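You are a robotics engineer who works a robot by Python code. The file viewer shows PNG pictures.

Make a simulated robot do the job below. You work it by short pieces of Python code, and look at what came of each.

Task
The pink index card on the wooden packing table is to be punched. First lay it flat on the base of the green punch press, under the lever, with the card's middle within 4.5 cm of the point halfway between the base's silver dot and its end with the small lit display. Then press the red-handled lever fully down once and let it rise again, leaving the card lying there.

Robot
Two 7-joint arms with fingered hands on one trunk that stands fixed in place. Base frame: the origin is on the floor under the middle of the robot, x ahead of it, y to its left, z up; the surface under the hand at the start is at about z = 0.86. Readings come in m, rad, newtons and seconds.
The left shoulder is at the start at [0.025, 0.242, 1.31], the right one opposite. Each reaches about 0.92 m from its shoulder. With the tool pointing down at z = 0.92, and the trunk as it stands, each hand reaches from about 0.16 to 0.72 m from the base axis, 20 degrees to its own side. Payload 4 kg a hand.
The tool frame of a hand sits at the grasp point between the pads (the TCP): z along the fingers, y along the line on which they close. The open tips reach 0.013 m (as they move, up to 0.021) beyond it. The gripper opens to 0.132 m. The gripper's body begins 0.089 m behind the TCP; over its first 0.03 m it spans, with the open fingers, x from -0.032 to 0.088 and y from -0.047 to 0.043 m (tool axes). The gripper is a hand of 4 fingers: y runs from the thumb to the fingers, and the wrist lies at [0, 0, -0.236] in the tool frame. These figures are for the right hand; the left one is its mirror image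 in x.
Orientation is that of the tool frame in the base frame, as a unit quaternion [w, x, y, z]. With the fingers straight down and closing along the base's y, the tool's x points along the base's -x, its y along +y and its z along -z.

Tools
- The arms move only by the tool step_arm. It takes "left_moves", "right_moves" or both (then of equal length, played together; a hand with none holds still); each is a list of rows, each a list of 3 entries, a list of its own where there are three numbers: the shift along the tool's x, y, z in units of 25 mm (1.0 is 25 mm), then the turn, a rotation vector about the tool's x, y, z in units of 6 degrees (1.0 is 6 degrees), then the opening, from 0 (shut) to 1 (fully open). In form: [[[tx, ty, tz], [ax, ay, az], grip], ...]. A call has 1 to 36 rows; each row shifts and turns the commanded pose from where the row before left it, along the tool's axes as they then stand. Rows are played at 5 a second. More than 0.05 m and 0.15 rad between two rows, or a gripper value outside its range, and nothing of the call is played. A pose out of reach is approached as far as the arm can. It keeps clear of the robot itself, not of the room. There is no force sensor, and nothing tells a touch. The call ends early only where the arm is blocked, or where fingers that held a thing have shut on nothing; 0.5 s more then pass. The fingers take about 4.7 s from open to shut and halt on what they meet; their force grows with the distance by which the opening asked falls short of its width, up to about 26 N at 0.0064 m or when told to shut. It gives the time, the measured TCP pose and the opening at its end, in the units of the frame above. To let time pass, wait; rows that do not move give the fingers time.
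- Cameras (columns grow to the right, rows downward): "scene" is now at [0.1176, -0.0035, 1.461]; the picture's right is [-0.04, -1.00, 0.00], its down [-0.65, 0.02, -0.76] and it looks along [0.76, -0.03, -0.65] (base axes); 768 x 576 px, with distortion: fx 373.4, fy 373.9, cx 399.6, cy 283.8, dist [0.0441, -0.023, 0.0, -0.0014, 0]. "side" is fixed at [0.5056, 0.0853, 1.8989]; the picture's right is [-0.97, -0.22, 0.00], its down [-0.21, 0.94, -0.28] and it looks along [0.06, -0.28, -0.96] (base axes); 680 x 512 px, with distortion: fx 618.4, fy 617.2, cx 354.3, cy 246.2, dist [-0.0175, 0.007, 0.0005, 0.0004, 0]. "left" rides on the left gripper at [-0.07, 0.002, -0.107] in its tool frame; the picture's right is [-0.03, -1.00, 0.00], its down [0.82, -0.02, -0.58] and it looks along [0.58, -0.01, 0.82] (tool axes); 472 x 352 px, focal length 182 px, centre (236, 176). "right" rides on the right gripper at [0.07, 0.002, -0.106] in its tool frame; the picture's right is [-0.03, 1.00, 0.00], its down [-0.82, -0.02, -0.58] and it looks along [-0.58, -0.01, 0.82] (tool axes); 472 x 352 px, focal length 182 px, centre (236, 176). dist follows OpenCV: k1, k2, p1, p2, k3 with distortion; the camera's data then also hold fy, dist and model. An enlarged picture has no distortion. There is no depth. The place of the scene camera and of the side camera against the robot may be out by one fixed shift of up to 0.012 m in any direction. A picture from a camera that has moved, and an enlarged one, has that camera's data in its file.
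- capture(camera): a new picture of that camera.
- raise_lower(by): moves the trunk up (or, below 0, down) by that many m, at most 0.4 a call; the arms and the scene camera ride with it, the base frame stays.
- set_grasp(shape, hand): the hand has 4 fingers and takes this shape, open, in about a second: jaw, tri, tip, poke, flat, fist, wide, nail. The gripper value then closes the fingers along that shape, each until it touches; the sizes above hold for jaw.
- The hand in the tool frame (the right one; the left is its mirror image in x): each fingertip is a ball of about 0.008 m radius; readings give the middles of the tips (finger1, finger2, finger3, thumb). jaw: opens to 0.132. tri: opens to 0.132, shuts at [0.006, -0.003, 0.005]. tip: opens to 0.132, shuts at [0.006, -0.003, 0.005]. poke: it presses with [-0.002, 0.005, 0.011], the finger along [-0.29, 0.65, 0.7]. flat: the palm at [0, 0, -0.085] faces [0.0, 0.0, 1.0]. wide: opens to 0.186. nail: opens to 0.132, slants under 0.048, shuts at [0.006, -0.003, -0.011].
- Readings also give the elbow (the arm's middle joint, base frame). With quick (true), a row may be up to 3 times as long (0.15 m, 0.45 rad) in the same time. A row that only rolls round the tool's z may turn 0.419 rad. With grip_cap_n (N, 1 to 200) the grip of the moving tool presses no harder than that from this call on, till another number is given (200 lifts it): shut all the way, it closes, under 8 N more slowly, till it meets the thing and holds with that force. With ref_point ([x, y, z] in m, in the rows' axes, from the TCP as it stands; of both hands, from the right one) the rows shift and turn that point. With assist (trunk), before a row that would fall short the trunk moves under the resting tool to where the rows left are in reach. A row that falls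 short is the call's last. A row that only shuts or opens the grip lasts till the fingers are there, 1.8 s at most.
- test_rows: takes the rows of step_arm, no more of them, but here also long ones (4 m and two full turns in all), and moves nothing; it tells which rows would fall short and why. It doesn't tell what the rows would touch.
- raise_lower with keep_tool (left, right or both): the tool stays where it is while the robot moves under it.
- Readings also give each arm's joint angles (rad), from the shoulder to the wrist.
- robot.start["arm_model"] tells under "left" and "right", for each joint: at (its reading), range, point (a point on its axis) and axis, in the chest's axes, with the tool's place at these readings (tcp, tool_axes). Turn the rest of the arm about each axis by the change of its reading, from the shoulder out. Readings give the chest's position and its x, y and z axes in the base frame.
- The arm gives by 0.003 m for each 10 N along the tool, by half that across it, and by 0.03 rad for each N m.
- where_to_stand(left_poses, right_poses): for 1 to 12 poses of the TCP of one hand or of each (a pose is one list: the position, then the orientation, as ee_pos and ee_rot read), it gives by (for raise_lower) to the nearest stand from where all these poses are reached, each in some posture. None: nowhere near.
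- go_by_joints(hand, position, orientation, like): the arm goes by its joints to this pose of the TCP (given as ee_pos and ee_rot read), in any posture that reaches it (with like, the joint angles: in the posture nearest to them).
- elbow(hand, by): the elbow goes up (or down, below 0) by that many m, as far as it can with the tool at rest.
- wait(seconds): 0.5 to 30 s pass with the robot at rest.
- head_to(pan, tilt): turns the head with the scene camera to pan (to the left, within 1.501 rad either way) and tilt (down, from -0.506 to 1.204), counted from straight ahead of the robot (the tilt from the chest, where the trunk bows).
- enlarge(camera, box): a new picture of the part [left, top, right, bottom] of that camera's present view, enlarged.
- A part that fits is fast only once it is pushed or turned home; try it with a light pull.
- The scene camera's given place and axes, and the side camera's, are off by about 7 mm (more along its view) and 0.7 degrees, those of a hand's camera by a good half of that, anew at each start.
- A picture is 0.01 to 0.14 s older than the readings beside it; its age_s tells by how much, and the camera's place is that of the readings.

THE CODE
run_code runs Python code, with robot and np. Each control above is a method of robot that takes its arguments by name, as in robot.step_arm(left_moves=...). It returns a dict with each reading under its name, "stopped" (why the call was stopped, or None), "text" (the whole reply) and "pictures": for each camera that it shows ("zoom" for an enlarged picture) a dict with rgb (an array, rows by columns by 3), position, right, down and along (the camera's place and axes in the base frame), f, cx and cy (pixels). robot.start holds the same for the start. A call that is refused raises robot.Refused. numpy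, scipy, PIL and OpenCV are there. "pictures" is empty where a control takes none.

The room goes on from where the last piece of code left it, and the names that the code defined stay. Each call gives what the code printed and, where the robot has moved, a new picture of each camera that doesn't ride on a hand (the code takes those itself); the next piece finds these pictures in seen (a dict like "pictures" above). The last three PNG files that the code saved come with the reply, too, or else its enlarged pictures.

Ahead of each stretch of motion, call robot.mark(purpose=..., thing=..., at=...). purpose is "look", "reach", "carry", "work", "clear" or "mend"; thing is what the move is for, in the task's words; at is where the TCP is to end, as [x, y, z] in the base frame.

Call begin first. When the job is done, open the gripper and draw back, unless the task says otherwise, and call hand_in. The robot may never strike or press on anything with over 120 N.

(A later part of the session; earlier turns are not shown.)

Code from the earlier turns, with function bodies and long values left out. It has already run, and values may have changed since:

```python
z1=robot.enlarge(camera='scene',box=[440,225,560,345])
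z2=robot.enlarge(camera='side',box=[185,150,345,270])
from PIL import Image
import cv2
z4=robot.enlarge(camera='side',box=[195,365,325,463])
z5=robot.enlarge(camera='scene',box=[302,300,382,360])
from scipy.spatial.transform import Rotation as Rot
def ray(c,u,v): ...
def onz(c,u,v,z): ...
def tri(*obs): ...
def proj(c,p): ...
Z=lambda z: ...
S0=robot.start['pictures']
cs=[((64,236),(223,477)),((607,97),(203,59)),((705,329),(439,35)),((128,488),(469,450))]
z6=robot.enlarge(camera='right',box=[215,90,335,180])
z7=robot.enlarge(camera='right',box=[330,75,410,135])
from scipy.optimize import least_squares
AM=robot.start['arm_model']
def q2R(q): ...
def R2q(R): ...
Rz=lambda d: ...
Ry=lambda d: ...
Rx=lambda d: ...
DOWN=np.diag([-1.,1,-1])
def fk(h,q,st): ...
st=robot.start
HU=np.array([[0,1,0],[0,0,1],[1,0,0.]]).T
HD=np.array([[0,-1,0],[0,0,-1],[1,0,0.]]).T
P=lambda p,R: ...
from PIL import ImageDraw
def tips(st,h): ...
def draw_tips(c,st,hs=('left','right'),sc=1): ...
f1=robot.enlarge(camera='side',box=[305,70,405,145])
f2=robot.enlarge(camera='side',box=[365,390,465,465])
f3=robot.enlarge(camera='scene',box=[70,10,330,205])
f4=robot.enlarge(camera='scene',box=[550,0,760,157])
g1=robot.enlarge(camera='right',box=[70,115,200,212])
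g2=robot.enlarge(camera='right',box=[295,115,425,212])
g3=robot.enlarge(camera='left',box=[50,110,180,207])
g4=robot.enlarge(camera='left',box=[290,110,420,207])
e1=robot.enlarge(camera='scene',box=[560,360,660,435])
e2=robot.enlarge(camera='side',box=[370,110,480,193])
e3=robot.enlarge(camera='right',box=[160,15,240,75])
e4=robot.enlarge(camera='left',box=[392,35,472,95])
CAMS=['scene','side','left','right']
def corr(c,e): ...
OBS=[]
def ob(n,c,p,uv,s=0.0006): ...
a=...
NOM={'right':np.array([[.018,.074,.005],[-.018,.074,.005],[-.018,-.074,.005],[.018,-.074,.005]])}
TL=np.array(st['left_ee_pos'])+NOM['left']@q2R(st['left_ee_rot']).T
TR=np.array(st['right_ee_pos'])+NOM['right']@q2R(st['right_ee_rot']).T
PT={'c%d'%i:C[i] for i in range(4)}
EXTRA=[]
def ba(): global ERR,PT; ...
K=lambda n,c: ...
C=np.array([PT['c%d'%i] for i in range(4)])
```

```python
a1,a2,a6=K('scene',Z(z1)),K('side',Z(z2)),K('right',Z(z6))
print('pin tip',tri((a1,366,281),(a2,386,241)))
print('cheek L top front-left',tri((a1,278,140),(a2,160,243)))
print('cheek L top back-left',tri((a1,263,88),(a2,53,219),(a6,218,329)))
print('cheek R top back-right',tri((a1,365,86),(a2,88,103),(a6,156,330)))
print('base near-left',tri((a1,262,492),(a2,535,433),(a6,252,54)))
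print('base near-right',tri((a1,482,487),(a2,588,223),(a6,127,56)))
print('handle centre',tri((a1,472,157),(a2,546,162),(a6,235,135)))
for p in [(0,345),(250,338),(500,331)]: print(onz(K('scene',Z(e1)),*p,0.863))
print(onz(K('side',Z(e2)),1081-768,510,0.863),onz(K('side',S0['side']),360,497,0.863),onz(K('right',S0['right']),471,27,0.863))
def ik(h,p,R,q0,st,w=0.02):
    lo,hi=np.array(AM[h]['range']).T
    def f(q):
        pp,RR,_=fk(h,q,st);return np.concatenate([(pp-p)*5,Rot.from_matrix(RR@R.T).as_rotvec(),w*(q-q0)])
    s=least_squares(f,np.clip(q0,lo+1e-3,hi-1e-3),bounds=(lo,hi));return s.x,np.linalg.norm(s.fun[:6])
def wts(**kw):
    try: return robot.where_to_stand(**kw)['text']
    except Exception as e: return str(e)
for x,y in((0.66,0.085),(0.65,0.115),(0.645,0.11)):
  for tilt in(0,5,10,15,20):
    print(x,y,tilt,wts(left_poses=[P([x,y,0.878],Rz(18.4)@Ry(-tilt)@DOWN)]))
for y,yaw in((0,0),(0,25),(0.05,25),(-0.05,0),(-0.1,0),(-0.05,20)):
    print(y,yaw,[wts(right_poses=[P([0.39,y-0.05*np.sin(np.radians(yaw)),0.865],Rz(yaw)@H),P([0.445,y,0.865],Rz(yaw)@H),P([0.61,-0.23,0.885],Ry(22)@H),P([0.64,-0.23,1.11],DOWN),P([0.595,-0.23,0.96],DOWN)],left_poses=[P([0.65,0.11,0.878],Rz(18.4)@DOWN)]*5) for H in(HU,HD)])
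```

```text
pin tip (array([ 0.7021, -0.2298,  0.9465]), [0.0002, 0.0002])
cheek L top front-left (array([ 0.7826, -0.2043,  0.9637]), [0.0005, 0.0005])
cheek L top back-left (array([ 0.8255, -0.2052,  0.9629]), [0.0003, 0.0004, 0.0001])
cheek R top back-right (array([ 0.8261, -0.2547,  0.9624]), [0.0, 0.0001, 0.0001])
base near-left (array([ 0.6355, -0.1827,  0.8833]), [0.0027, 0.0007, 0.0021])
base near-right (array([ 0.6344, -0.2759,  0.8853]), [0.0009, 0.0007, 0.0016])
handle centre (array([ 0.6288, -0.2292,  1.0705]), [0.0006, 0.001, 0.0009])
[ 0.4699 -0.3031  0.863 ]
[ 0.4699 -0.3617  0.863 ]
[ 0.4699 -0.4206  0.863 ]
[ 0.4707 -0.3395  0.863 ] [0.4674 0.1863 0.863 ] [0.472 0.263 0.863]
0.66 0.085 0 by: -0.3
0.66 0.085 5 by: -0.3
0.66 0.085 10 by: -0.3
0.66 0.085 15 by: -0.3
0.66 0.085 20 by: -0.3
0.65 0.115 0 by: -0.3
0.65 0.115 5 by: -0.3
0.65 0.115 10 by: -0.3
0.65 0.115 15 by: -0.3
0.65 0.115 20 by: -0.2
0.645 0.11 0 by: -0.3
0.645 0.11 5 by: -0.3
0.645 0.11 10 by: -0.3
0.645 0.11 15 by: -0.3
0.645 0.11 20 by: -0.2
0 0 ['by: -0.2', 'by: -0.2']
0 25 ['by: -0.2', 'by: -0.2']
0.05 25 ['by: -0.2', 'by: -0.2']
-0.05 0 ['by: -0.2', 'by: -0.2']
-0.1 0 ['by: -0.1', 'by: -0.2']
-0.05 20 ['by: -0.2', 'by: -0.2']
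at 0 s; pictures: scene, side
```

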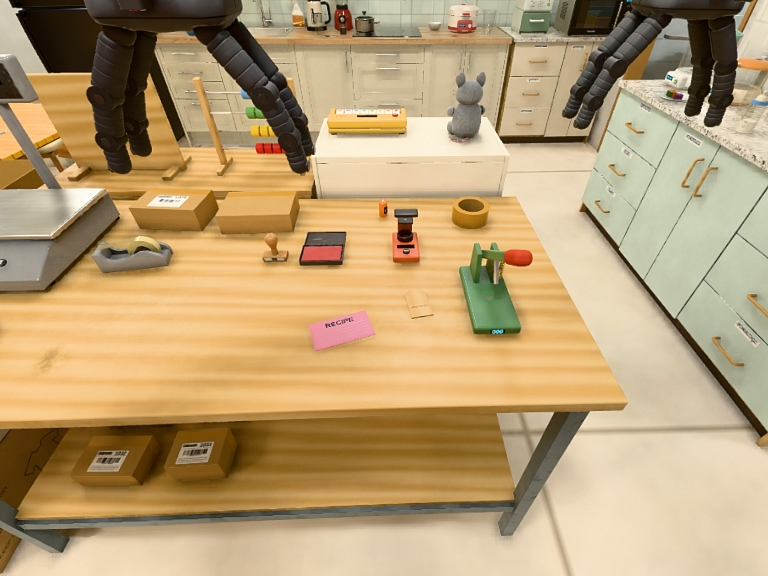

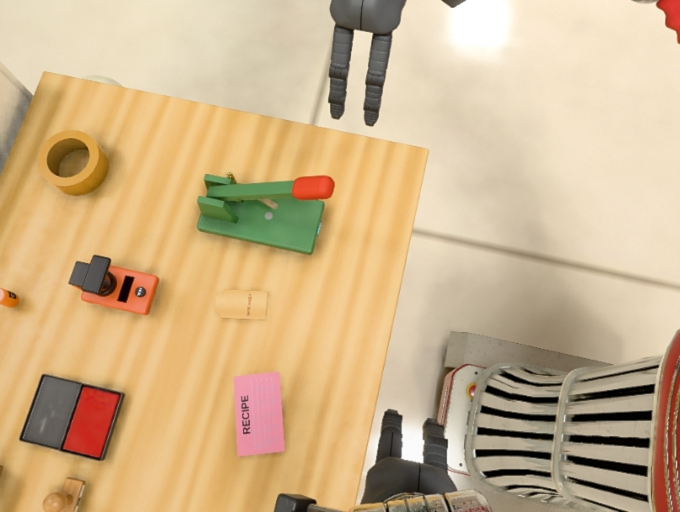

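```python
def ikc(h,p,R,st,n=8,seed=0):
    lo,hi=np.array(AM[h]['range']).T;mid=(lo+hi)/2;half=(hi-lo)/2;rng=np.random.default_rng(seed);out=[]
    def f(q):
        pp,RR,_=fk(h,q,st);return np.concatenate([(pp-p)*5,Rot.from_matrix(RR@R.T).as_rotvec(),0.02*((q-mid)/half)**3])
    for k in range(n):
        q0=np.clip(st[h+'_joint angles'],lo+.01,hi-.01) if k==0 else rng.uniform(lo,hi)
        s=least_squares(f,q0,bounds=(lo,hi),max_nfev=60);out.append((s.cost,s.x,np.linalg.norm(s.fun[:6]),k))
    return out[0],min(out,key=lambda a:a[0])
for dz in(-0.15,-0.2):
    s2=dict(st);s2['chest position']=np.array(st['chest position'])+[0,0,dz];print('dz',dz)
    for nm,h,p,R in [('card','left',[0.655,0.10,0.878],Rz(18.4)@DOWN),('end+71','left',[0.51,-0.03,0.878],Rz(90)@DOWN),('end-109','left',[0.51,-0.03,0.878],Rz(-90)@DOWN),
      ('preU0','right',[0.39,-0.05,0.865],HU),('preD0','right',[0.39,-0.05,0.865],HD),('preU25','right',[0.39,-0.05,0.865],Rz(25)@HU),('preD25','right',[0.39,-0.05,0.865],Rz(25)@HD),
      ('plU','right',[0.61,-0.23,0.885],Ry(22)@HU),('plD','right',[0.61,-0.23,0.885],Ry(22)@HD),('lev','right',[0.635,-0.23,1.11],DOWN)]:
        a,b=ikc(h,np.array(p),R,s2,n=4);print(nm,a[1].round(2),round(a[2],3),fk(h,a[1],s2)[2][3].round(2),'|',b[1].round(2),round(b[2],3))
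```

```text
dz -0.15
card [ 1.57  0.17 -1.71  0.82 -1.49  1.46 -0.6 ] 0.0 [0.38 0.27 1.15] | [ 1.57  0.17 -1.71  0.82 -1.49  1.46 -0.6 ] 0.0
end+71 [ 1.64  0.15 -1.77  1.41 -1.49  1.39  1.25] 0.0 [0.38 0.26 1.17] | [ 1.64  0.15 -1.77  1.41 -1.49  1.39  1.25] 0.0
end-109 [ 1.63  0.15 -1.77  1.41 -1.5   1.39 -1.89] 0.0 [0.38 0.27 1.17] | [ 1.59  0.16 -1.71  1.41  1.6  -1.43  1.25] 0.0
preU0 [-0.12  0.33 -1.02  2.16 -1.38 -1.08  1.3 ] 0.0 [-0.   -0.33  0.82] | [-0.12  0.33 -1.02  2.16 -1.38 -1.08  1.3 ] 0.0
preD0 [ 1.79 -0.4  -2.57  2.24 -2.47  2.01  3.  ] 0.247 [ 0.34 -0.09  1.2 ] | [-0.72 -0.4  -0.37  2.19 -0.68  0.02 -3.  ] 0.051
preU25 [-0.04  0.66 -0.98  2.27 -1.16 -0.69  1.43] 0.0 [ 0.02 -0.44  0.87] | [-0.04  0.66 -0.98  2.27 -1.16 -0.69  1.43] 0.0
preD25 [ 1.77 -0.23 -2.57  2.38 -2.86  2.01  2.74] 0.402 [ 0.36 -0.14  1.2 ] | [ 1.77 -0.23 -2.57  2.38 -2.86  2.01  2.74] 0.402
plU [ 0.53  0.77 -0.83  2.03 -0.11 -1.06  1.11] 0.0 [ 0.17 -0.47  0.94] | [ 0.53  0.77 -0.83  2.03 -0.11 -1.06  1.11] 0.0
plD [ 1.96  0.5  -2.57  2.01 -2.86  1.14  2.29] 0.177 [ 0.33 -0.4   1.25] | [ 0.87  0.9  -1.26  2.03 -0.1  -1.09 -1.71] 0.0
lev [ 2.02  0.4  -1.89  0.91 -1.17  1.7   2.05] 0.0 [ 0.34 -0.35  1.29] | [ 2.02  0.4  -1.89  0.91 -1.17  1.7   2.05] 0.0
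dz -0.2
card [ 1.66  0.18 -1.73  0.84 -1.42  1.51 -0.6 ] 0.0 [0.38 0.27 1.13] | [ 1.66  0.18 -1.73  0.84 -1.42  1.51 -0.6 ] 0.0
end+71 [ 1.74  0.15 -1.78  1.42 -1.39  1.42  1.24] 0.0 [0.38 0.27 1.16] | [ 1.74  0.15 -1.78  1.42 -1.39  1.42  1.24] 0.0
end-109 [ 1.73  0.15 -1.76  1.42 -1.4   1.43 -1.9 ] 0.0 [0.38 0.27 1.16] | [ 1.73  0.15 -1.76  1.42  1.74 -1.43  1.24] 0.001
preU0 [-0.11  0.3  -1.01  2.29 -1.3  -1.1   1.12] 0.0 [-0.   -0.32  0.77] | [-0.11  0.3  -1.01  2.29 -1.3  -1.1   1.12] 0.0
preD0 [ 1.92 -0.4  -2.57  2.34 -2.49  2.01  3.  ] 0.19 [ 0.33 -0.09  1.19] | [-0.14  0.28 -0.98  2.29 -1.31 -1.07 -2.04] 0.001
preU25 [-0.02  0.66 -0.95  2.41 -0.95 -0.74  1.22] 0.001 [ 0.03 -0.44  0.82] | [-0.02  0.66 -0.95  2.41 -0.95 -0.74  1.22] 0.001
preD25 [ 1.92 -0.25 -2.57  2.49 -2.86  2.01  2.81] 0.323 [ 0.35 -0.14  1.2 ] | [ 1.92 -0.25 -2.57  2.49 -2.86  2.01  2.81] 0.323
plU [ 0.78  0.88 -1.02  2.1   0.01 -1.15  1.22] 0.0 [ 0.21 -0.5   0.94] | [ 0.78  0.88 -1.02  2.1   0.01 -1.15  1.22] 0.0
plD [ 2.08  0.56 -2.57  2.09 -2.86  1.1   2.24] 0.124 [ 0.31 -0.42  1.23] | [ 1.01  0.94 -1.3   2.1   0.02 -1.15 -1.74] 0.0
lev [ 2.08  0.33 -1.91  0.76 -1.13  1.79  1.97] 0.0 [ 0.33 -0.33  1.26] | [ 2.08  0.33 -1.91  0.76 -1.13  1.79  1.97] 0.0
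at 0 s; pictures: none, as the robot has not moved
```

```python
def show(r):
    for k in r:
        if k not in('pictures','text'): print(k,r[k])
robot.mark(purpose='reach',thing='pink index card',at=[0.659,0.088,0.878])
st=robot.raise_lower(by=-0.15);show(st)
```

```text
stopped None
clock 2.4
left_ee_pos [0.4484, 0.1423, 1.182]
left_ee_rot [0.0, -0.001, 1.0, 0.001]
left_opening 0.1319
left_shape jaw
left_fingertips [[-0.0179, 0.0738, 0.0056], [0.0173, 0.074, 0.0052], [0.018, -0.0743, 0.0054], [-0.018, -0.0745, 0.0043]]
left_joint angles [1.991, 0.579, -1.251, 1.709, -1.189, 2.011, -0.309]
left_elbow [0.3313, 0.4102, 1.2708]
right_ee_pos [0.5669, -0.3013, 1.1761]
right_ee_rot [0.001, -0.001, 1.0, 0.0]
right_opening 0.1318
right_shape jaw
right_fingertips [[0.0176, 0.0743, 0.0052], [-0.0181, 0.0735, 0.005], [-0.0179, -0.0741, 0.0051], [0.0178, -0.0735, 0.005]]
right_joint angles [2.028, 0.696, -1.433, 1.253, -1.4, 2.014, 2.185]
right_elbow [0.3104, -0.4457, 1.2684]
trunk travel left (down, up) [-0.386, 0.369]
chest position [0.0214, -0.0005, 1.1595]
chest axes [[0.9964, 0.0, -0.0842], [0.0, 1.0, 0.0], [0.0842, 0.0, 0.9964]]
head pan, tilt [-0.035, 0.71]
at 2 s; pictures: scene, side
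```

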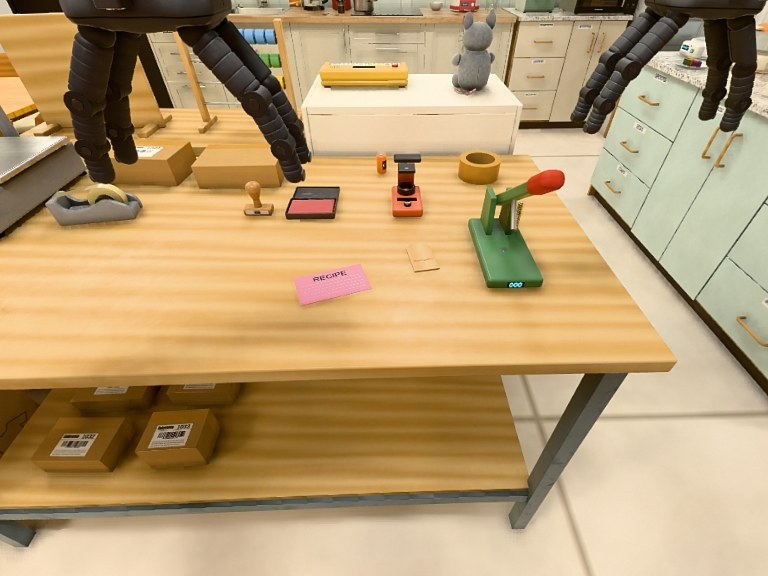

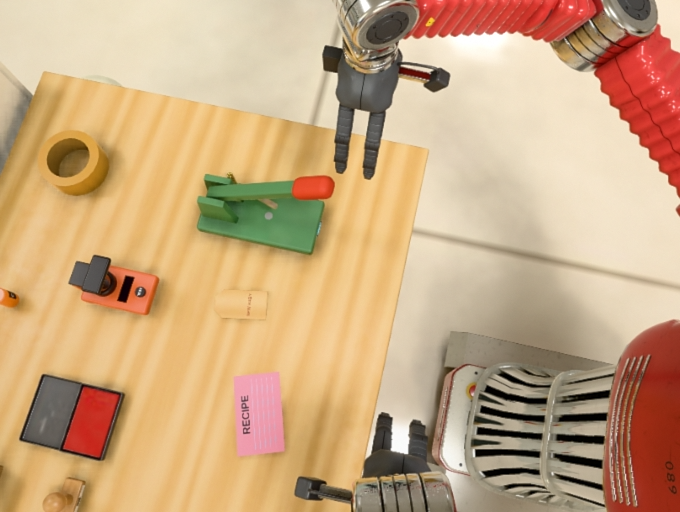

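```python
def pinkness(rgb):
    r=rgb.astype(float);return (r[...,2]-r[...,1])/(r[...,0]+20)+0.0
def card_corners(c,guess):
    # refine the four edges from a guess (pixels); returns subpixel corners
    from scipy.ndimage import map_coordinates,gaussian_filter
    pk=gaussian_filter(pinkness(c['rgb']),0.8)
    m=((pk>-0.06)&(c['rgb'][...,0]>130)&(c['rgb'][...,0].astype(int)-c['rgb'][...,1]>35)).astype(np.uint8)
    cn,_=cv2.findContours(m,cv2.RETR_EXTERNAL,cv2.CHAIN_APPROX_NONE);cn=max(cn,key=cv2.contourArea)
    hull=cv2.convexHull(cn)
    for e in np.linspace(0.01,0.08,15):
        ap=cv2.approxPolyDP(hull,e*cv2.arcLength(hull,True),True)
        if len(ap)==4:break
    ap=ap[:,0].astype(float);pts=cn[:,0].astype(float);L=[];cen=ap.mean(0)
    for i in range(4):
        a,b=ap[i],ap[(i+1)%4];d=(b-a);l=np.linalg.norm(d);d/=l;n=np.array([-d[1],d[0]]);t=(pts-a)@d
        s=pts[(abs((pts-a)@n)<4)&(t>.08*l)&(t<.92*l)]
        vx,vy,x0,y0=cv2.fitLine(s.astype(np.float32),cv2.DIST_HUBER,0,.01,.01).ravel();n=np.array([-vy,vx]);p0=np.array([x0,y0])
        if n@(p0-cen)<0:n=-n
        L.append((n,n@p0+0.4))
    out=np.array([np.linalg.solve([L[i-1][0],L[i][0]],[L[i-1][1],L[i][1]]) for i in range(4)])
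    return np.array([out[np.argmin(np.linalg.norm(out-g,axis=1))] for g in guess])
def zoom_at(cam,pts,pad=12,minw=60):
    c=robot.capture(camera=cam)['pictures'][cam];uv=np.array([proj(K(cam,c),p) for p in np.atleast_2d(pts)])
    lo=uv.min(0)-pad;hi=uv.max(0)+pad;m=(lo+hi)/2;w=max(hi[0]-lo[0],(hi[1]-lo[1])*4/3,minw)/2
    H,W=c['rgb'].shape[:2]
    return Z(robot.enlarge(camera=cam,box=[int(max(0,m[0]-w)),int(max(0,m[1]-w*.75)),int(min(W,m[0]+w)),int(min(H,m[1]+w*.75))]))
def add_card(cam,s=0.0006):
    c=zoom_at(cam,C);g=[proj(K(cam,c),p) for p in C];uv=card_corners(c,g);print(cam,uv.round(1).tolist(),np.round(g,1).tolist())
    for i in range(4): ob(cam,c,'c%d'%i,uv[i],s)
    return c
def save(n,*cs,sc=1):
    ims=[Image.fromarray(c['rgb']) if isinstance(c,dict) else c for c in cs]
    a=Image.new('RGB',(sum(i.width for i in ims),max(i.height for i in ims)));x=0
    for i in ims:a.paste(i,(x,0));x+=i.width
    if sc!=1:a=a.resize((int(a.width*sc),int(a.height*sc)),Image.LANCZOS)
    a.save(n)
k1=add_card('scene')
p1=Z(robot.enlarge(camera='scene',box=[430,162,605,295]))
cr=robot.capture(camera='right')['pictures']['right']
p2=Z(robot.enlarge(camera='right',box=[210,90,390,225]))
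save('a.png',p1);save('b.png',cr,p2,sc=1.5)
CMD={h:(np.array(st[h+'_ee_pos']),q2R(st[h+'_ee_rot'])) for h in('left','right')}
def rows_from(start,poses):
    p,R=start;rows=[]
    for q,S,g in poses:
        rows.append([(R.T@(np.array(q)-p)/0.025).tolist(),(np.degrees(Rot.from_matrix(R.T@S).as_rotvec())/6).tolist(),float(g)]);p,R=np.array(q),S
    return rows
def ease(n,a=0.25):
    t=(np.arange(n)+.5)/n;v=np.minimum(1,np.minimum(t,1-t)/a);s=np.cumsum(v);return s/s[-1]
def bez(ps,s):
    ps=[np.array(p,float) for p in ps]
    while len(ps)>1: ps=[a*(1-s)+b*s for a,b in zip(ps[:-1],ps[1:])]
    return ps[0]
def rint(R0,R1,s): return R0@Rot.from_rotvec(s*Rot.from_matrix(R0.T@R1).as_rotvec()).as_matrix()
def path(start,ps,R1,g,n,a=0.25,rs=lambda s:s):
    return [(bez([start[0]]+list(ps),s),rint(start[1],R1,rs(s)),g) for s in ease(n,a)]
ba();C=np.array([PT['c%d'%i] for i in range(4)])
for y,yaw in((-0.05,0),(-0.10,0),(-0.14,0),(-0.05,20)):
    pr=path(CMD['right'],[[0.39,-0.25,1.08],[0.39,y,0.865]],Rz(yaw)@HU,0.3,24)
    print(y,yaw,robot.test_rows(right_moves=rows_from(CMD['right'],pr))['text'])
for y in(-0.05,-0.1,-0.14):
    pl=path(CMD['left'],[[0.659,0.088,0.878]],Rz(18.4)@DOWN,0.3,14);pl+=path(pl[-1][:2],[[0.505,y,0.878]],Rz(90)@DOWN,.3,16)
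    print(y,robot.test_rows(left_moves=rows_from(CMD['left'],pl))['text'])
```

```text
scene [[93.5999984741211, 245.89999389648438], [590.2000122070312, 135.3000030517578], [677.9000244140625, 321.20001220703125], [143.6999969482422, 449.6000061035156]] [[94.6, 243.6], [592.2, 134.2], [678.5, 318.0], [144.9, 447.1]]
cost 16.273637911784654 92
scene [ 0.0032 -0.0032 -0.0015 -0.0116 -0.0006 -0.0039]
side [ 0.0063 -0.0056 -0.009  -0.0046  0.0019  0.0053]
left [ 0.0044  0.0013  0.0017 -0.0009  0.0039 -0.0001]
right [-0.0029  0.0003 -0.0046  0.0004 -0.0039 -0.0056]
c0 [0.6719 0.17   0.8645] [0.0028 0.0014 0.0019]
c1 [0.712  0.0497 0.8645] [0.0029 0.0011 0.0019]
c2 [0.6402 0.0257 0.8645] [0.0025 0.001  0.0019]
c3 [0.5999 0.1458 0.8645] [0.0025 0.0012 0.0019]
dot [ 0.723  -0.2299  0.884 ] [0.0026 0.0012 0.0022]
disp [ 0.6325 -0.2294  0.8732] [0.0023 0.0011 0.0023]
tc [ 0.4712 -0.4279  0.8614] [0.002  0.0017 0.002 ]
-0.05 0 right hand would fall short: row 10, 11, 12, 13, 14, 15, 16, 17, 18, 19, 20, 21, 22, 23 (row 10: joint 7 at its end (1 is at the shoulder); short by 0.02 m and 0.105 rad; another posture of the arm reaches the last pose; with assist the robot looks for a place from which the rows are in reach)
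right fingertips at the last pose, as now bent (base frame): [[0.396, -0.032, 0.938], [0.396, -0.068, 0.938], [0.396, -0.068, 0.79], [0.396, -0.032, 0.79]]
-0.1 0 right hand would fall short: row 10, 11, 12, 13, 14, 15, 16, 17, 18, 19, 20, 21, 22, 23 (row 10: joint 7 at its end (1 is at the shoulder); short by 0.017 m and 0.087 rad; another posture of the arm reaches the last pose; with assist the robot looks for a place from which the rows are in reach)
right fingertips at the last pose, as now bent (base frame): [[0.396, -0.082, 0.939], [0.396, -0.118, 0.939], [0.396, -0.118, 0.791], [0.396, -0.082, 0.791]]
-0.14 0 right hand would fall short: row 10, 11, 12, 13, 14, 15, 16, 17, 18, 19, 20, 21, 22, 24 (row 10: joint 7 at its end (1 is at the shoulder); short by 0.014 m and 0.07 rad; another posture of the arm reaches the last pose; with assist the robot looks for a place from which the rows are in reach)
right fingertips at the last pose, as now bent (base frame): [[0.396, -0.122, 0.938], [0.396, -0.158, 0.938], [0.395, -0.158, 0.79], [0.395, -0.122, 0.79]]
-0.05 20 right hand would fall short: row 11, 12, 13, 14, 15, 16, 17, 18, 19, 20, 21, 22 (row 11: joint 7 at its end (1 is at the shoulder); short by 0.006 m and 0.035 rad; another posture of the arm reaches the last pose; with assist the robot looks for a place from which the rows are in reach)
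right fingertips at the last pose, as now bent (base frame): [[0.39, -0.031, 0.939], [0.402, -0.065, 0.939], [0.402, -0.065, 0.791], [0.389, -0.031, 0.791]]
-0.05 every row is in reach
left fingertips at the last pose, as now bent (base frame): [[0.43, -0.032, 0.874], [0.43, -0.068, 0.874], [0.578, -0.068, 0.874], [0.578, -0.032, 0.874]]
-0.1 every row is in reach
left fingertips at the last pose, as now bent (base frame): [[0.431, -0.082, 0.874], [0.431, -0.118, 0.874], [0.579, -0.118, 0.874], [0.579, -0.082, 0.874]]
-0.14 every row is in reach
left fingertips at the last pose, as now bent (base frame): [[0.43, -0.122, 0.874], [0.43, -0.158, 0.874], [0.578, -0.158, 0.874], [0.578, -0.122, 0.874]]
at 2 s; pictures: scene, side, a.png, b.png
```

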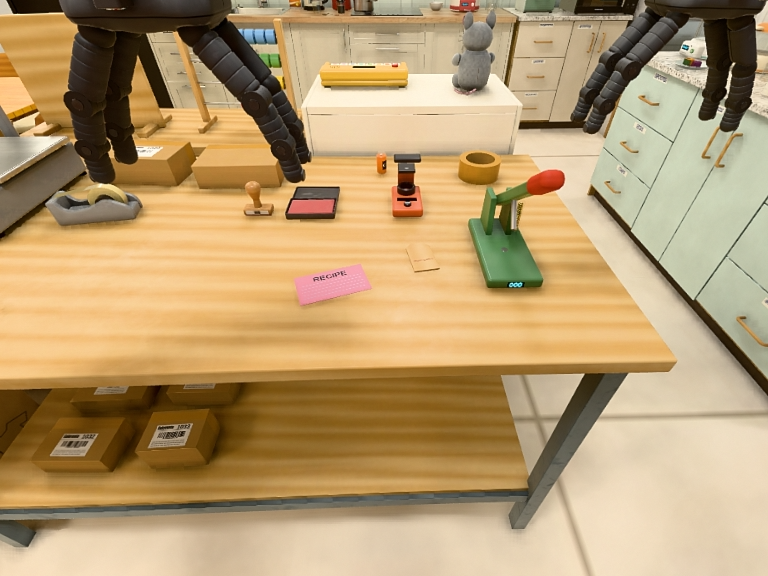

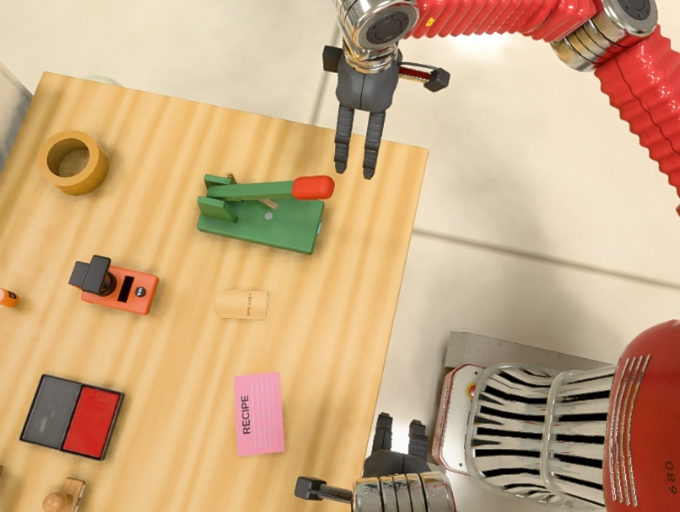

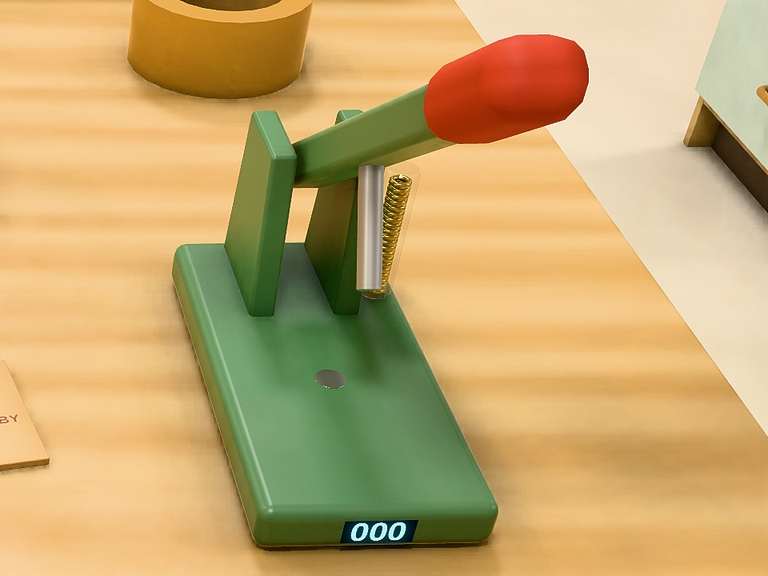

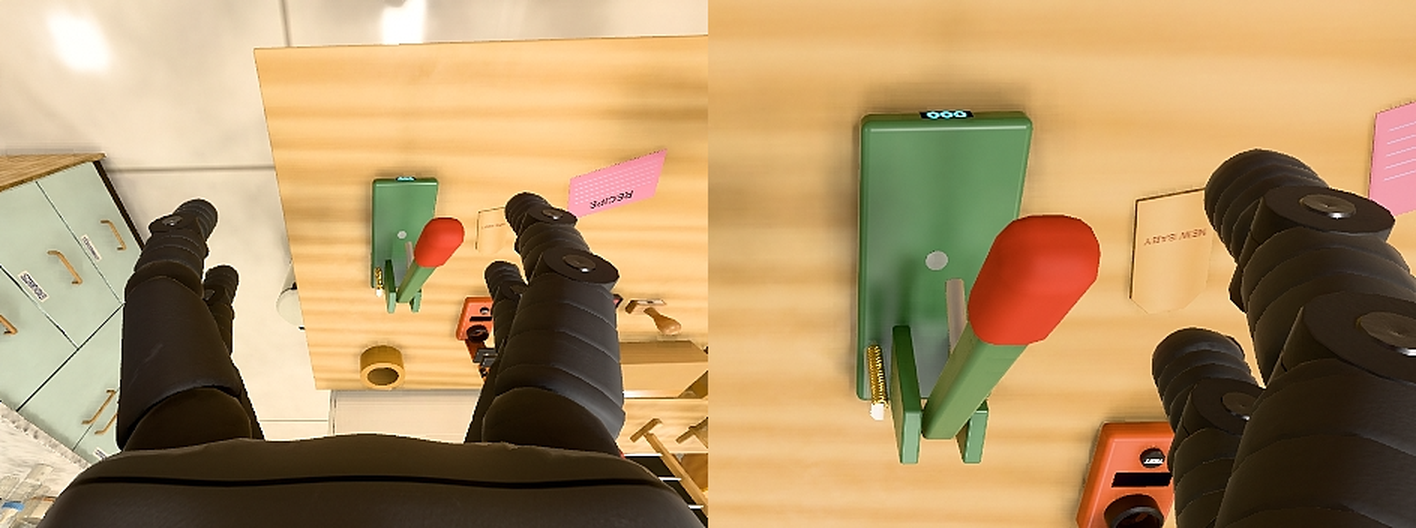

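```python
ob('scene',p1,'dot',(330,379));ob('scene',p1,'disp',(379.5,531.5))
ob('right',p2,'dot',((937.5-708)/1.5-.17,260.5/1.5-.17));ob('right',p2,'disp',((947-708)/1.5-.17,114.5/1.5-.17),0.001)
add_card('right',0.001)
ba();C=np.array([PT['c%d'%i] for i in range(4)])
def jpath(h,st,start,p1_,R1_,q1,g,n,a=0.25):
    q0=np.array(st[h+'_joint angles']);pa,Ra,_=fk(h,q0,st);pb,Rb,_=fk(h,q1,st);out=[]
    on=lambda M:Rot.from_matrix(M).as_matrix()
    da=Rot.from_matrix(start[1]@on(Ra).T).as_rotvec();db=Rot.from_matrix(R1_@on(Rb).T).as_rotvec()
    for s in ease(n,a):
        p,R,_=fk(h,q0+(q1-q0)*s,st)
        out.append((p+(1-s)*(start[0]-pa)+s*(np.array(p1_)-pb),Rot.from_rotvec((1-s)*da+s*db).as_matrix()@on(R),g))
    return out
for y,yaw in((-0.06,0),(-0.10,0),(-0.14,0)):
    tgt=np.array([0.40,y,0.865]);a,b=ikc('right',tgt,Rz(yaw)@HU,st,n=1);print(a[1].round(2),a[2])
    pr=jpath('right',st,CMD['right'],tgt,Rz(yaw)@HU,a[1],0.3,24)
    print(y,yaw,robot.test_rows(right_moves=rows_from(CMD['right'],pr))['text'])
for p,R,g in pr[::2]: print(p.round(3),R[:,2].round(2),R[:,1].round(2))
```

```text
right [[357.8999938964844, 211.89999389648438], [72.30000305175781, 291.29998779296875], [85.0999984741211, 153.89999389648438], [400.8999938964844, 57.29999923706055]] [[358.9, 217.1], [73.7, 295.9], [87.2, 158.6], [402.6, 62.4]]
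cost 29.947643106847284 108
scene [ 0.0029 -0.004  -0.002  -0.0148  0.0004 -0.004 ]
side [ 0.004  -0.0058 -0.0085 -0.005   0.0058  0.0046]
left [ 0.0045  0.0011  0.0017 -0.0026  0.0031  0.0008]
right [-0.0027  0.0011 -0.0051  0.0042 -0.0049 -0.0045]
c0 [0.67   0.1695 0.864 ] [0.0022 0.0012 0.0015]
c1 [0.71   0.0493 0.864 ] [0.0021 0.001  0.0014]
c2 [0.6384 0.0253 0.864 ] [0.0019 0.0009 0.0014]
c3 [0.5981 0.1454 0.864 ] [0.002  0.0011 0.0015]
dot [ 0.721  -0.2301  0.8833] [0.0017 0.0008 0.0015]
disp [ 0.6304 -0.2298  0.873 ] [0.0016 0.0008 0.0015]
tc [ 0.4693 -0.4283  0.861 ] [0.0016 0.0015 0.0017]
[-0.09  0.35 -0.99  2.19 -1.4  -1.06  1.31] 0.00019090189316832169
-0.06 0 every row is in reach
right fingertips at the last pose, as now bent (base frame): [[0.406, -0.042, 0.938], [0.406, -0.078, 0.938], [0.406, -0.078, 0.79], [0.406, -0.042, 0.79]]
[-0.12  0.46 -0.94  2.25 -1.36 -1.04  1.35] 0.00027941874841263924
-0.1 0 every row is in reach
right fingertips at the last pose, as now bent (base frame): [[0.406, -0.082, 0.939], [0.406, -0.118, 0.939], [0.406, -0.118, 0.791], [0.406, -0.082, 0.791]]
[-0.08  0.62 -0.96  2.3  -1.31 -1.1   1.45] 0.000459664699650603
-0.14 0 every row is in reach
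right fingertips at the last pose, as now bent (base frame): [[0.406, -0.122, 0.939], [0.406, -0.158, 0.939], [0.405, -0.158, 0.791], [0.406, -0.122, 0.791]]
[ 0.569 -0.298  1.171] [ 0.01  0.01 -1.  ] [-0.01  1.    0.01]
[ 0.585 -0.27   1.135] [ 0.03  0.08 -1.  ] [-0.08  0.99  0.07]
[ 0.605 -0.21   1.066] [ 0.07  0.23 -0.97] [-0.21  0.95  0.21]
[ 0.605 -0.122  0.985] [ 0.1   0.48 -0.87] [-0.34  0.84  0.42]
[ 0.582 -0.039  0.93 ] [ 0.12  0.71 -0.69] [-0.42  0.67  0.61]
[0.548 0.024 0.906] [ 0.18  0.88 -0.44] [-0.44  0.47  0.76]
[0.516 0.055 0.905] [ 0.31  0.94 -0.16] [-0.42  0.29  0.86]
[0.493 0.051 0.912] [0.5  0.86 0.06] [-0.37  0.15  0.92]
[0.474 0.012 0.912] [0.73 0.66 0.18] [-0.29  0.06  0.95]
[ 0.449 -0.053  0.897] [0.92 0.37 0.16] [-0.18  0.02  0.98]
[ 0.421 -0.107  0.878] [0.99 0.14 0.07] [-0.07  0.01  1.  ]
[ 0.403 -0.136  0.866] [1.   0.02 0.01] [-0.01  0.    1.  ]
at 2 s; pictures: scene, side, 073_zoom.png
```

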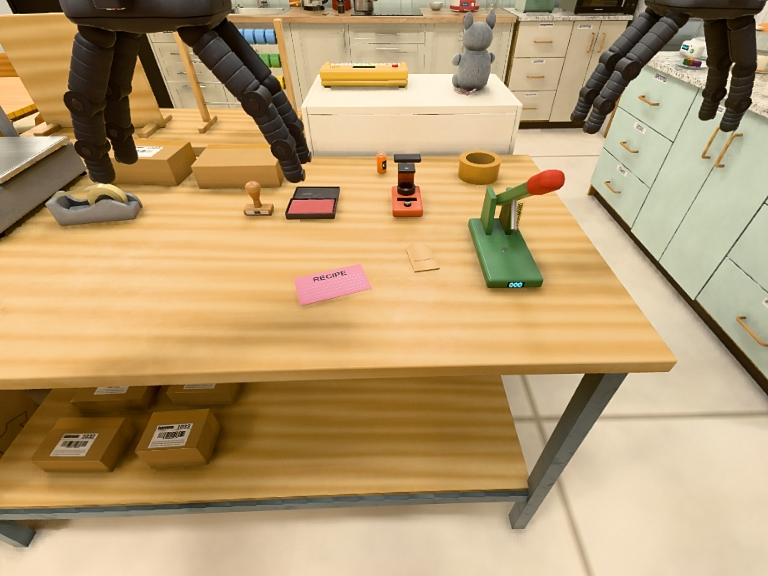

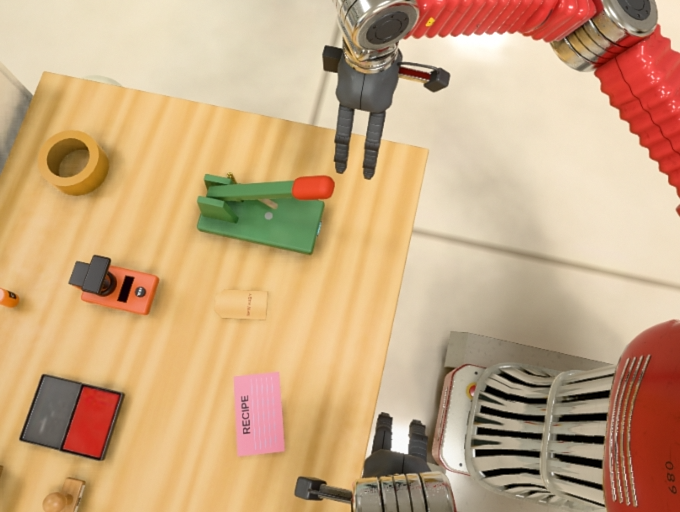

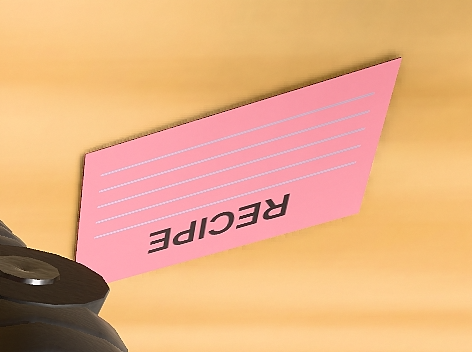

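```python
YP=-0.06
def rpath(k,ctrl,n=24,g=0.28,tgt=(0.395,YP,0.864)):
    R0=CMD['right'][1];w=Rot.from_matrix(HU@R0.T).as_rotvec()
    out=[]
    for s in ease(n,0.2):
        Rm=Rot.from_rotvec(w*s).as_matrix()@R0
        Rb=Rz(-90*s**2)@Rx(90*(1-(1-s)**2))@rint(R0,DOWN,s)
        out.append((bez([CMD['right'][0],ctrl,tgt],s),rint(Rm,Rb,k),g))
    return out
def lim(rows): return max(np.linalg.norm(r[0])*.025 for r in rows),max(np.radians(np.linalg.norm(r[1])*6) for r in rows)
for ctrl in([0.40,-0.2,1.02],[0.38,-0.2,0.93],[0.40,-0.1,0.95],[0.40,-0.28,0.95],[0.43,-0.15,0.97]):
  for k in(0,0.5,1.0):
    rr=rows_from(CMD['right'],rpath(k,ctrl))
    print(ctrl,k,np.round(lim(rr),3),robot.test_rows(right_moves=rr)['text'].split('\n')[0][:170])
```

```text
[0.4, -0.2, 1.02] 0 [0.025 0.109] right hand would fall short: row 9, 10, 11, 12, 13, 14, 15, 16, 17, 18, 19, 20, 21, 22, 23 (row 9: joint 7 at its end (1 is at the shoulder); short by 0.011 m and 0.052 r
[0.4, -0.2, 1.02] 0.5 [0.025 0.116] right hand would fall short: row 12, 14, 15, 16, 17, 18, 19, 20, 21, 22, 23 (row 12: joint 7 at its end (1 is at the shoulder); short by 0.012 m and 0.052 rad; another po
[0.4, -0.2, 1.02] 1.0 [0.025 0.14 ] every row is in reach
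[0.38, -0.2, 0.93] 0 [0.03  0.109] right hand would fall short: row 9, 12, 13, 14, 15, 16, 17, 18, 19, 20, 21, 22, 23 (row 9: joint 7 at its end (1 is at the shoulder); short by 0.015 m and 0.07 rad; anoth
[0.38, -0.2, 0.93] 0.5 [0.03  0.116] right hand would fall short: row 12, 14, 15, 16, 17, 18, 19, 20, 21, 22, 23 (row 12: joint 7 at its end (1 is at the shoulder); short by 0.016 m and 0.07 rad; another pos
[0.38, -0.2, 0.93] 1.0 [0.03 0.14] right hand would fall short: row 22 (row 22: the arm would meet the robot's body; short by 0.009 m and 0.087 rad; another posture of the arm reaches the last pose; with a
[0.4, -0.1, 0.95] 0 [0.032 0.109] right hand would fall short: row 8, 9, 10, 11, 12, 13, 14, 15, 16, 17, 18, 19, 20, 21, 22 (row 8: joint 7 at its end (1 is at the shoulder); short by 0.006 m and 0.017 ra
[0.4, -0.1, 0.95] 0.5 [0.032 0.116] right hand would fall short: row 11, 14, 15, 16, 17, 18, 19, 20, 21, 22 (row 11: joint 7 at its end (1 is at the shoulder); short by 0.021 m and 0.087 rad; another postur
[0.4, -0.1, 0.95] 1.0 [0.032 0.14 ] every row is in reach
[0.4, -0.28, 0.95] 0 [0.026 0.109] right hand would fall short: row 10, 13, 14, 15, 16, 17, 18, 19, 20, 21, 22, 23, 24 (row 10: joint 7 at its end (1 is at the shoulder); short by 0.019 m and 0.087 rad; an
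[0.4, -0.28, 0.95] 0.5 [0.026 0.116] right hand would fall short: row 13, 14, 15, 16, 17, 18, 19, 20, 21, 22, 23 (row 13: joint 7 at its end (1 is at the shoulder); short by 0.013 m and 0.07 rad; another pos
[0.4, -0.28, 0.95] 1.0 [0.026 0.14 ] right hand would fall short: row 15 (row 15: the arm can't take that pose from this posture; short by 0.017 m and 0.087 rad; another posture of the arm reaches the last p
[0.43, -0.15, 0.97] 0 [0.028 0.109] right hand would fall short: row 9, 13, 14, 15, 16, 17, 18, 19, 20, 21, 22, 23 (row 9: joint 7 at its end (1 is at the shoulder); short by 0.023 m and 0.087 rad; another 
[0.43, -0.15, 0.97] 0.5 [0.028 0.116] right hand would fall short: row 11, 14, 15, 16, 17, 18, 19, 20, 21, 22, 23 (row 11: joint 7 at its end (1 is at the shoulder); short by 0.003 m and 0.017 rad; another po
[0.43, -0.15, 0.97] 1.0 [0.028 0.14 ] every row is in reach
at 2 s; pictures: scene, side
```

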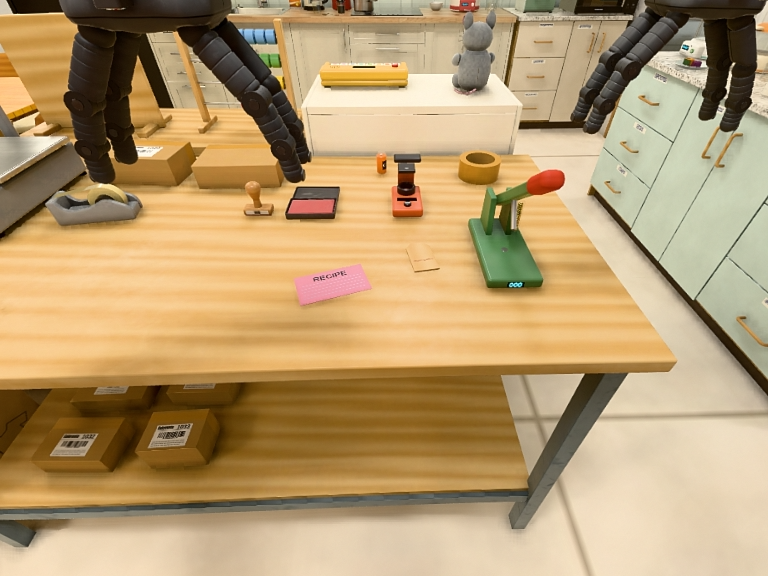

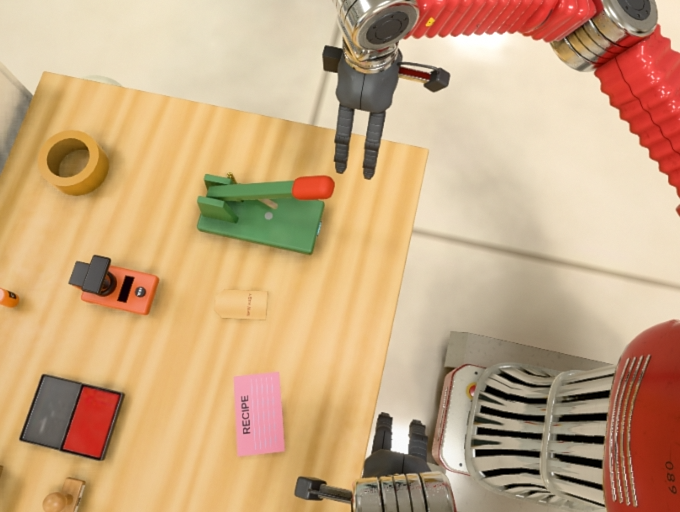

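```python
def go(left=None,right=None,test=True,**kw):
    global st
    a={}
    if left: a['left_moves']=rows_from(CMD['left'],left)
    if right: a['right_moves']=rows_from(CMD['right'],right)
    if test:
        t=robot.test_rows(**a)['text']
        if 'every row is in reach' not in t or 'fall short' in t: print(t);raise RuntimeError('not in reach')
    st=robot.step_arm(**a,**kw)
    print('t',st['clock'],'stopped',st['stopped'],'chest',st['chest position'])
    for h,ps in(('left',left),('right',right)):
        if ps:
            CMD[h]=(np.array(ps[-1][0],float),ps[-1][1])
            print(h,'pos',st[h+'_ee_pos'],'err',np.array(st[h+'_ee_pos'])-CMD[h][0],'rot err',np.degrees(Rot.from_matrix(q2R(st[h+'_ee_rot'])@CMD[h][1].T).as_rotvec()).round(2),'open',st[h+'_opening'])
            print('  tips',st[h+'_fingertips'],'q',st[h+'_joint angles'],'elbow',st[h+'_elbow'])
    return st
cc=C.mean(0);ax=(C[1]+C[2]-C[0]-C[3]);ax/=np.linalg.norm(ax);yaw0=np.degrees(np.arctan2(ax[1],ax[0]))+90
pL=cc+0.015*ax;print(cc,yaw0,pL)
pr=rpath(1.0,[0.43,-0.15,0.97],tgt=(0.40,YP,0.864),g=0.25)
pl=path(CMD['left'],[[pL[0],pL[1],1.02],[pL[0],pL[1],0.895]],Rz(yaw0)@DOWN,0.26,24)
robot.mark(purpose='reach',thing='pink index card',at=[float(pL[0]),float(pL[1]),0.877])
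go(left=pl,right=pr)
cl=robot.capture(camera='left')['pictures']['left'];cr=robot.capture(camera='right')['pictures']['right']
save('a.png',cl,cr,sc=1.5)
```

```text
[0.6541 0.0974 0.864 ] 18.47367035541751 [0.6589 0.0831 0.864 ]
t 8.2 stopped None chest [0.0231, -0.0001, 1.1593]
left pos [0.6596, 0.0835, 0.8951] err [0.0007 0.0004 0.0001] rot err [-0.02  0.11 -0.42] open 0.0336
  tips [[-0.0183, 0.0262, 0.0063], [0.0183, 0.0264, 0.0062], [0.0188, -0.0258, 0.0061], [-0.018, -0.0254, 0.0052]] q [1.688, 0.178, -1.744, 0.915, -1.442, 1.461, -0.531] elbow [0.3944, 0.2759, 1.1665]
right pos [0.4005, -0.06, 0.8629] err [ 0.0005  0.     -0.0011] rot err [-0.06  0.17 -0.17] open 0.0336
  tips [[0.0182, 0.0237, 0.005], [-0.0179, 0.024, 0.005], [-0.0178, -0.024, 0.0045], [0.018, -0.0242, 0.005]] q [0.6, 0.504, -1.696, 2.194, -1.121, -1.723, 1.515] elbow [0.1999, -0.384, 0.8769]
at 8 s; pictures: scene, side, a.png
```

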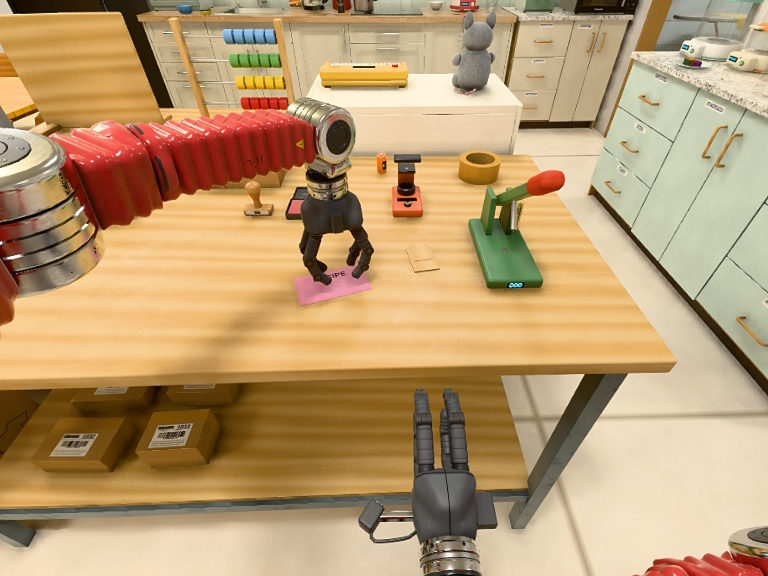

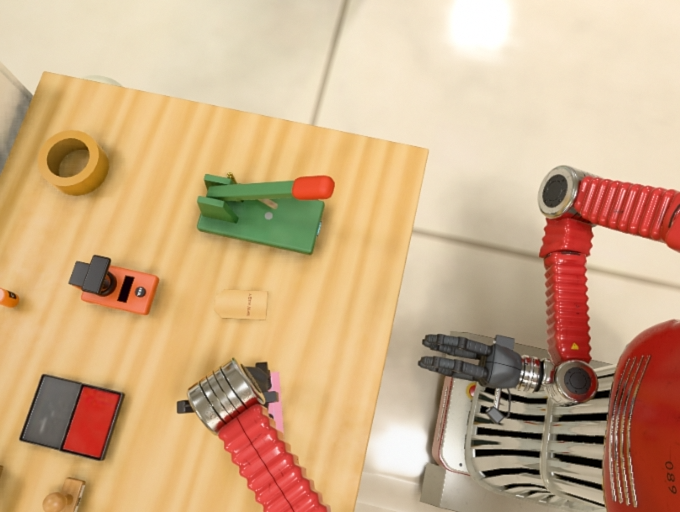

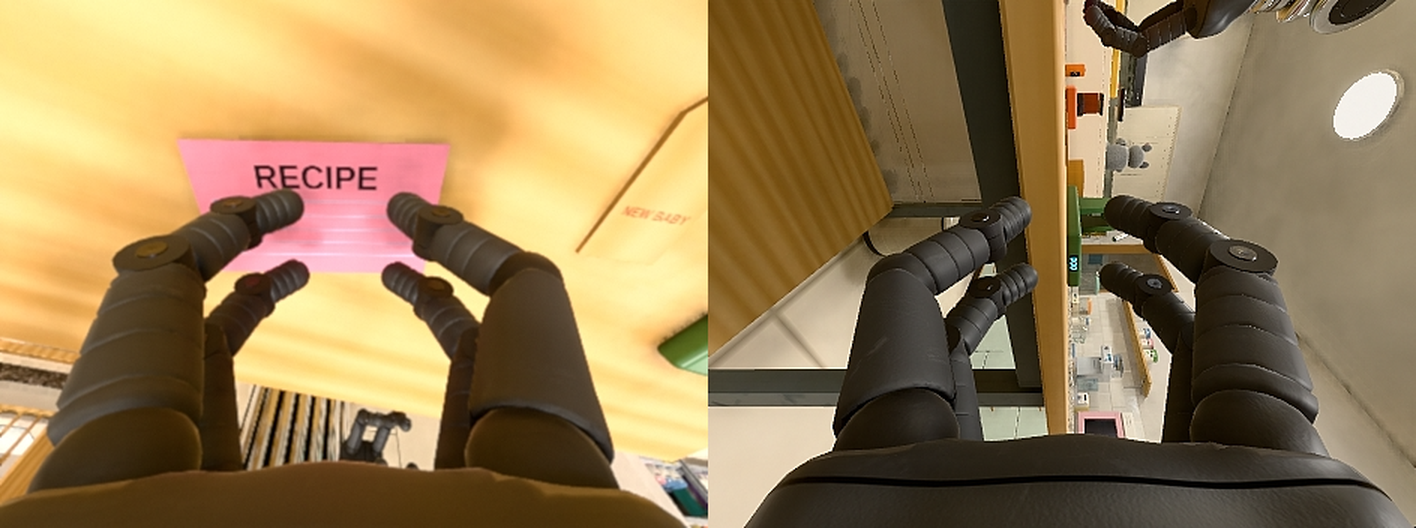

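```python
h1=Z(robot.enlarge(camera='scene',box=[255,190,415,310]))
h2=Z(robot.enlarge(camera='right',box=[190,110,310,200]))
h3=Z(robot.enlarge(camera='right',box=[210,0,330,90]))
h4=Z(robot.enlarge(camera='left',box=[105,60,315,217]))
save('a.png',draw_tips(K('scene',h1),st,('left',)),sc=1.5);save('b.png',h2,draw_tips(K('right',h3),st,('left',)),sc=1.5);save('c.png',draw_tips(K('left',h4),st,('left',),2))
print([proj(K('left',h4),p)*2 for p in C])
print(K('right',h2)['position'],[proj(K('right',h2),[0.468,-0.1,z])*1.5 for z in(0.86,0.864)],proj(K('right',h2),PT['disp'])*1.5)
```

```text
[array([ 76.9128, 155.2038]), array([882.2842, 173.5343]), array([800.4821, 550.5975]), array([200.7664, 541.4796])]
[0.2895 0.0117 0.8641] [array([275.359 , 328.5907]), array([295.6862, 328.3368])] [319.7293 389.3478]
at 8 s; pictures: a.png, b.png, c.png
```

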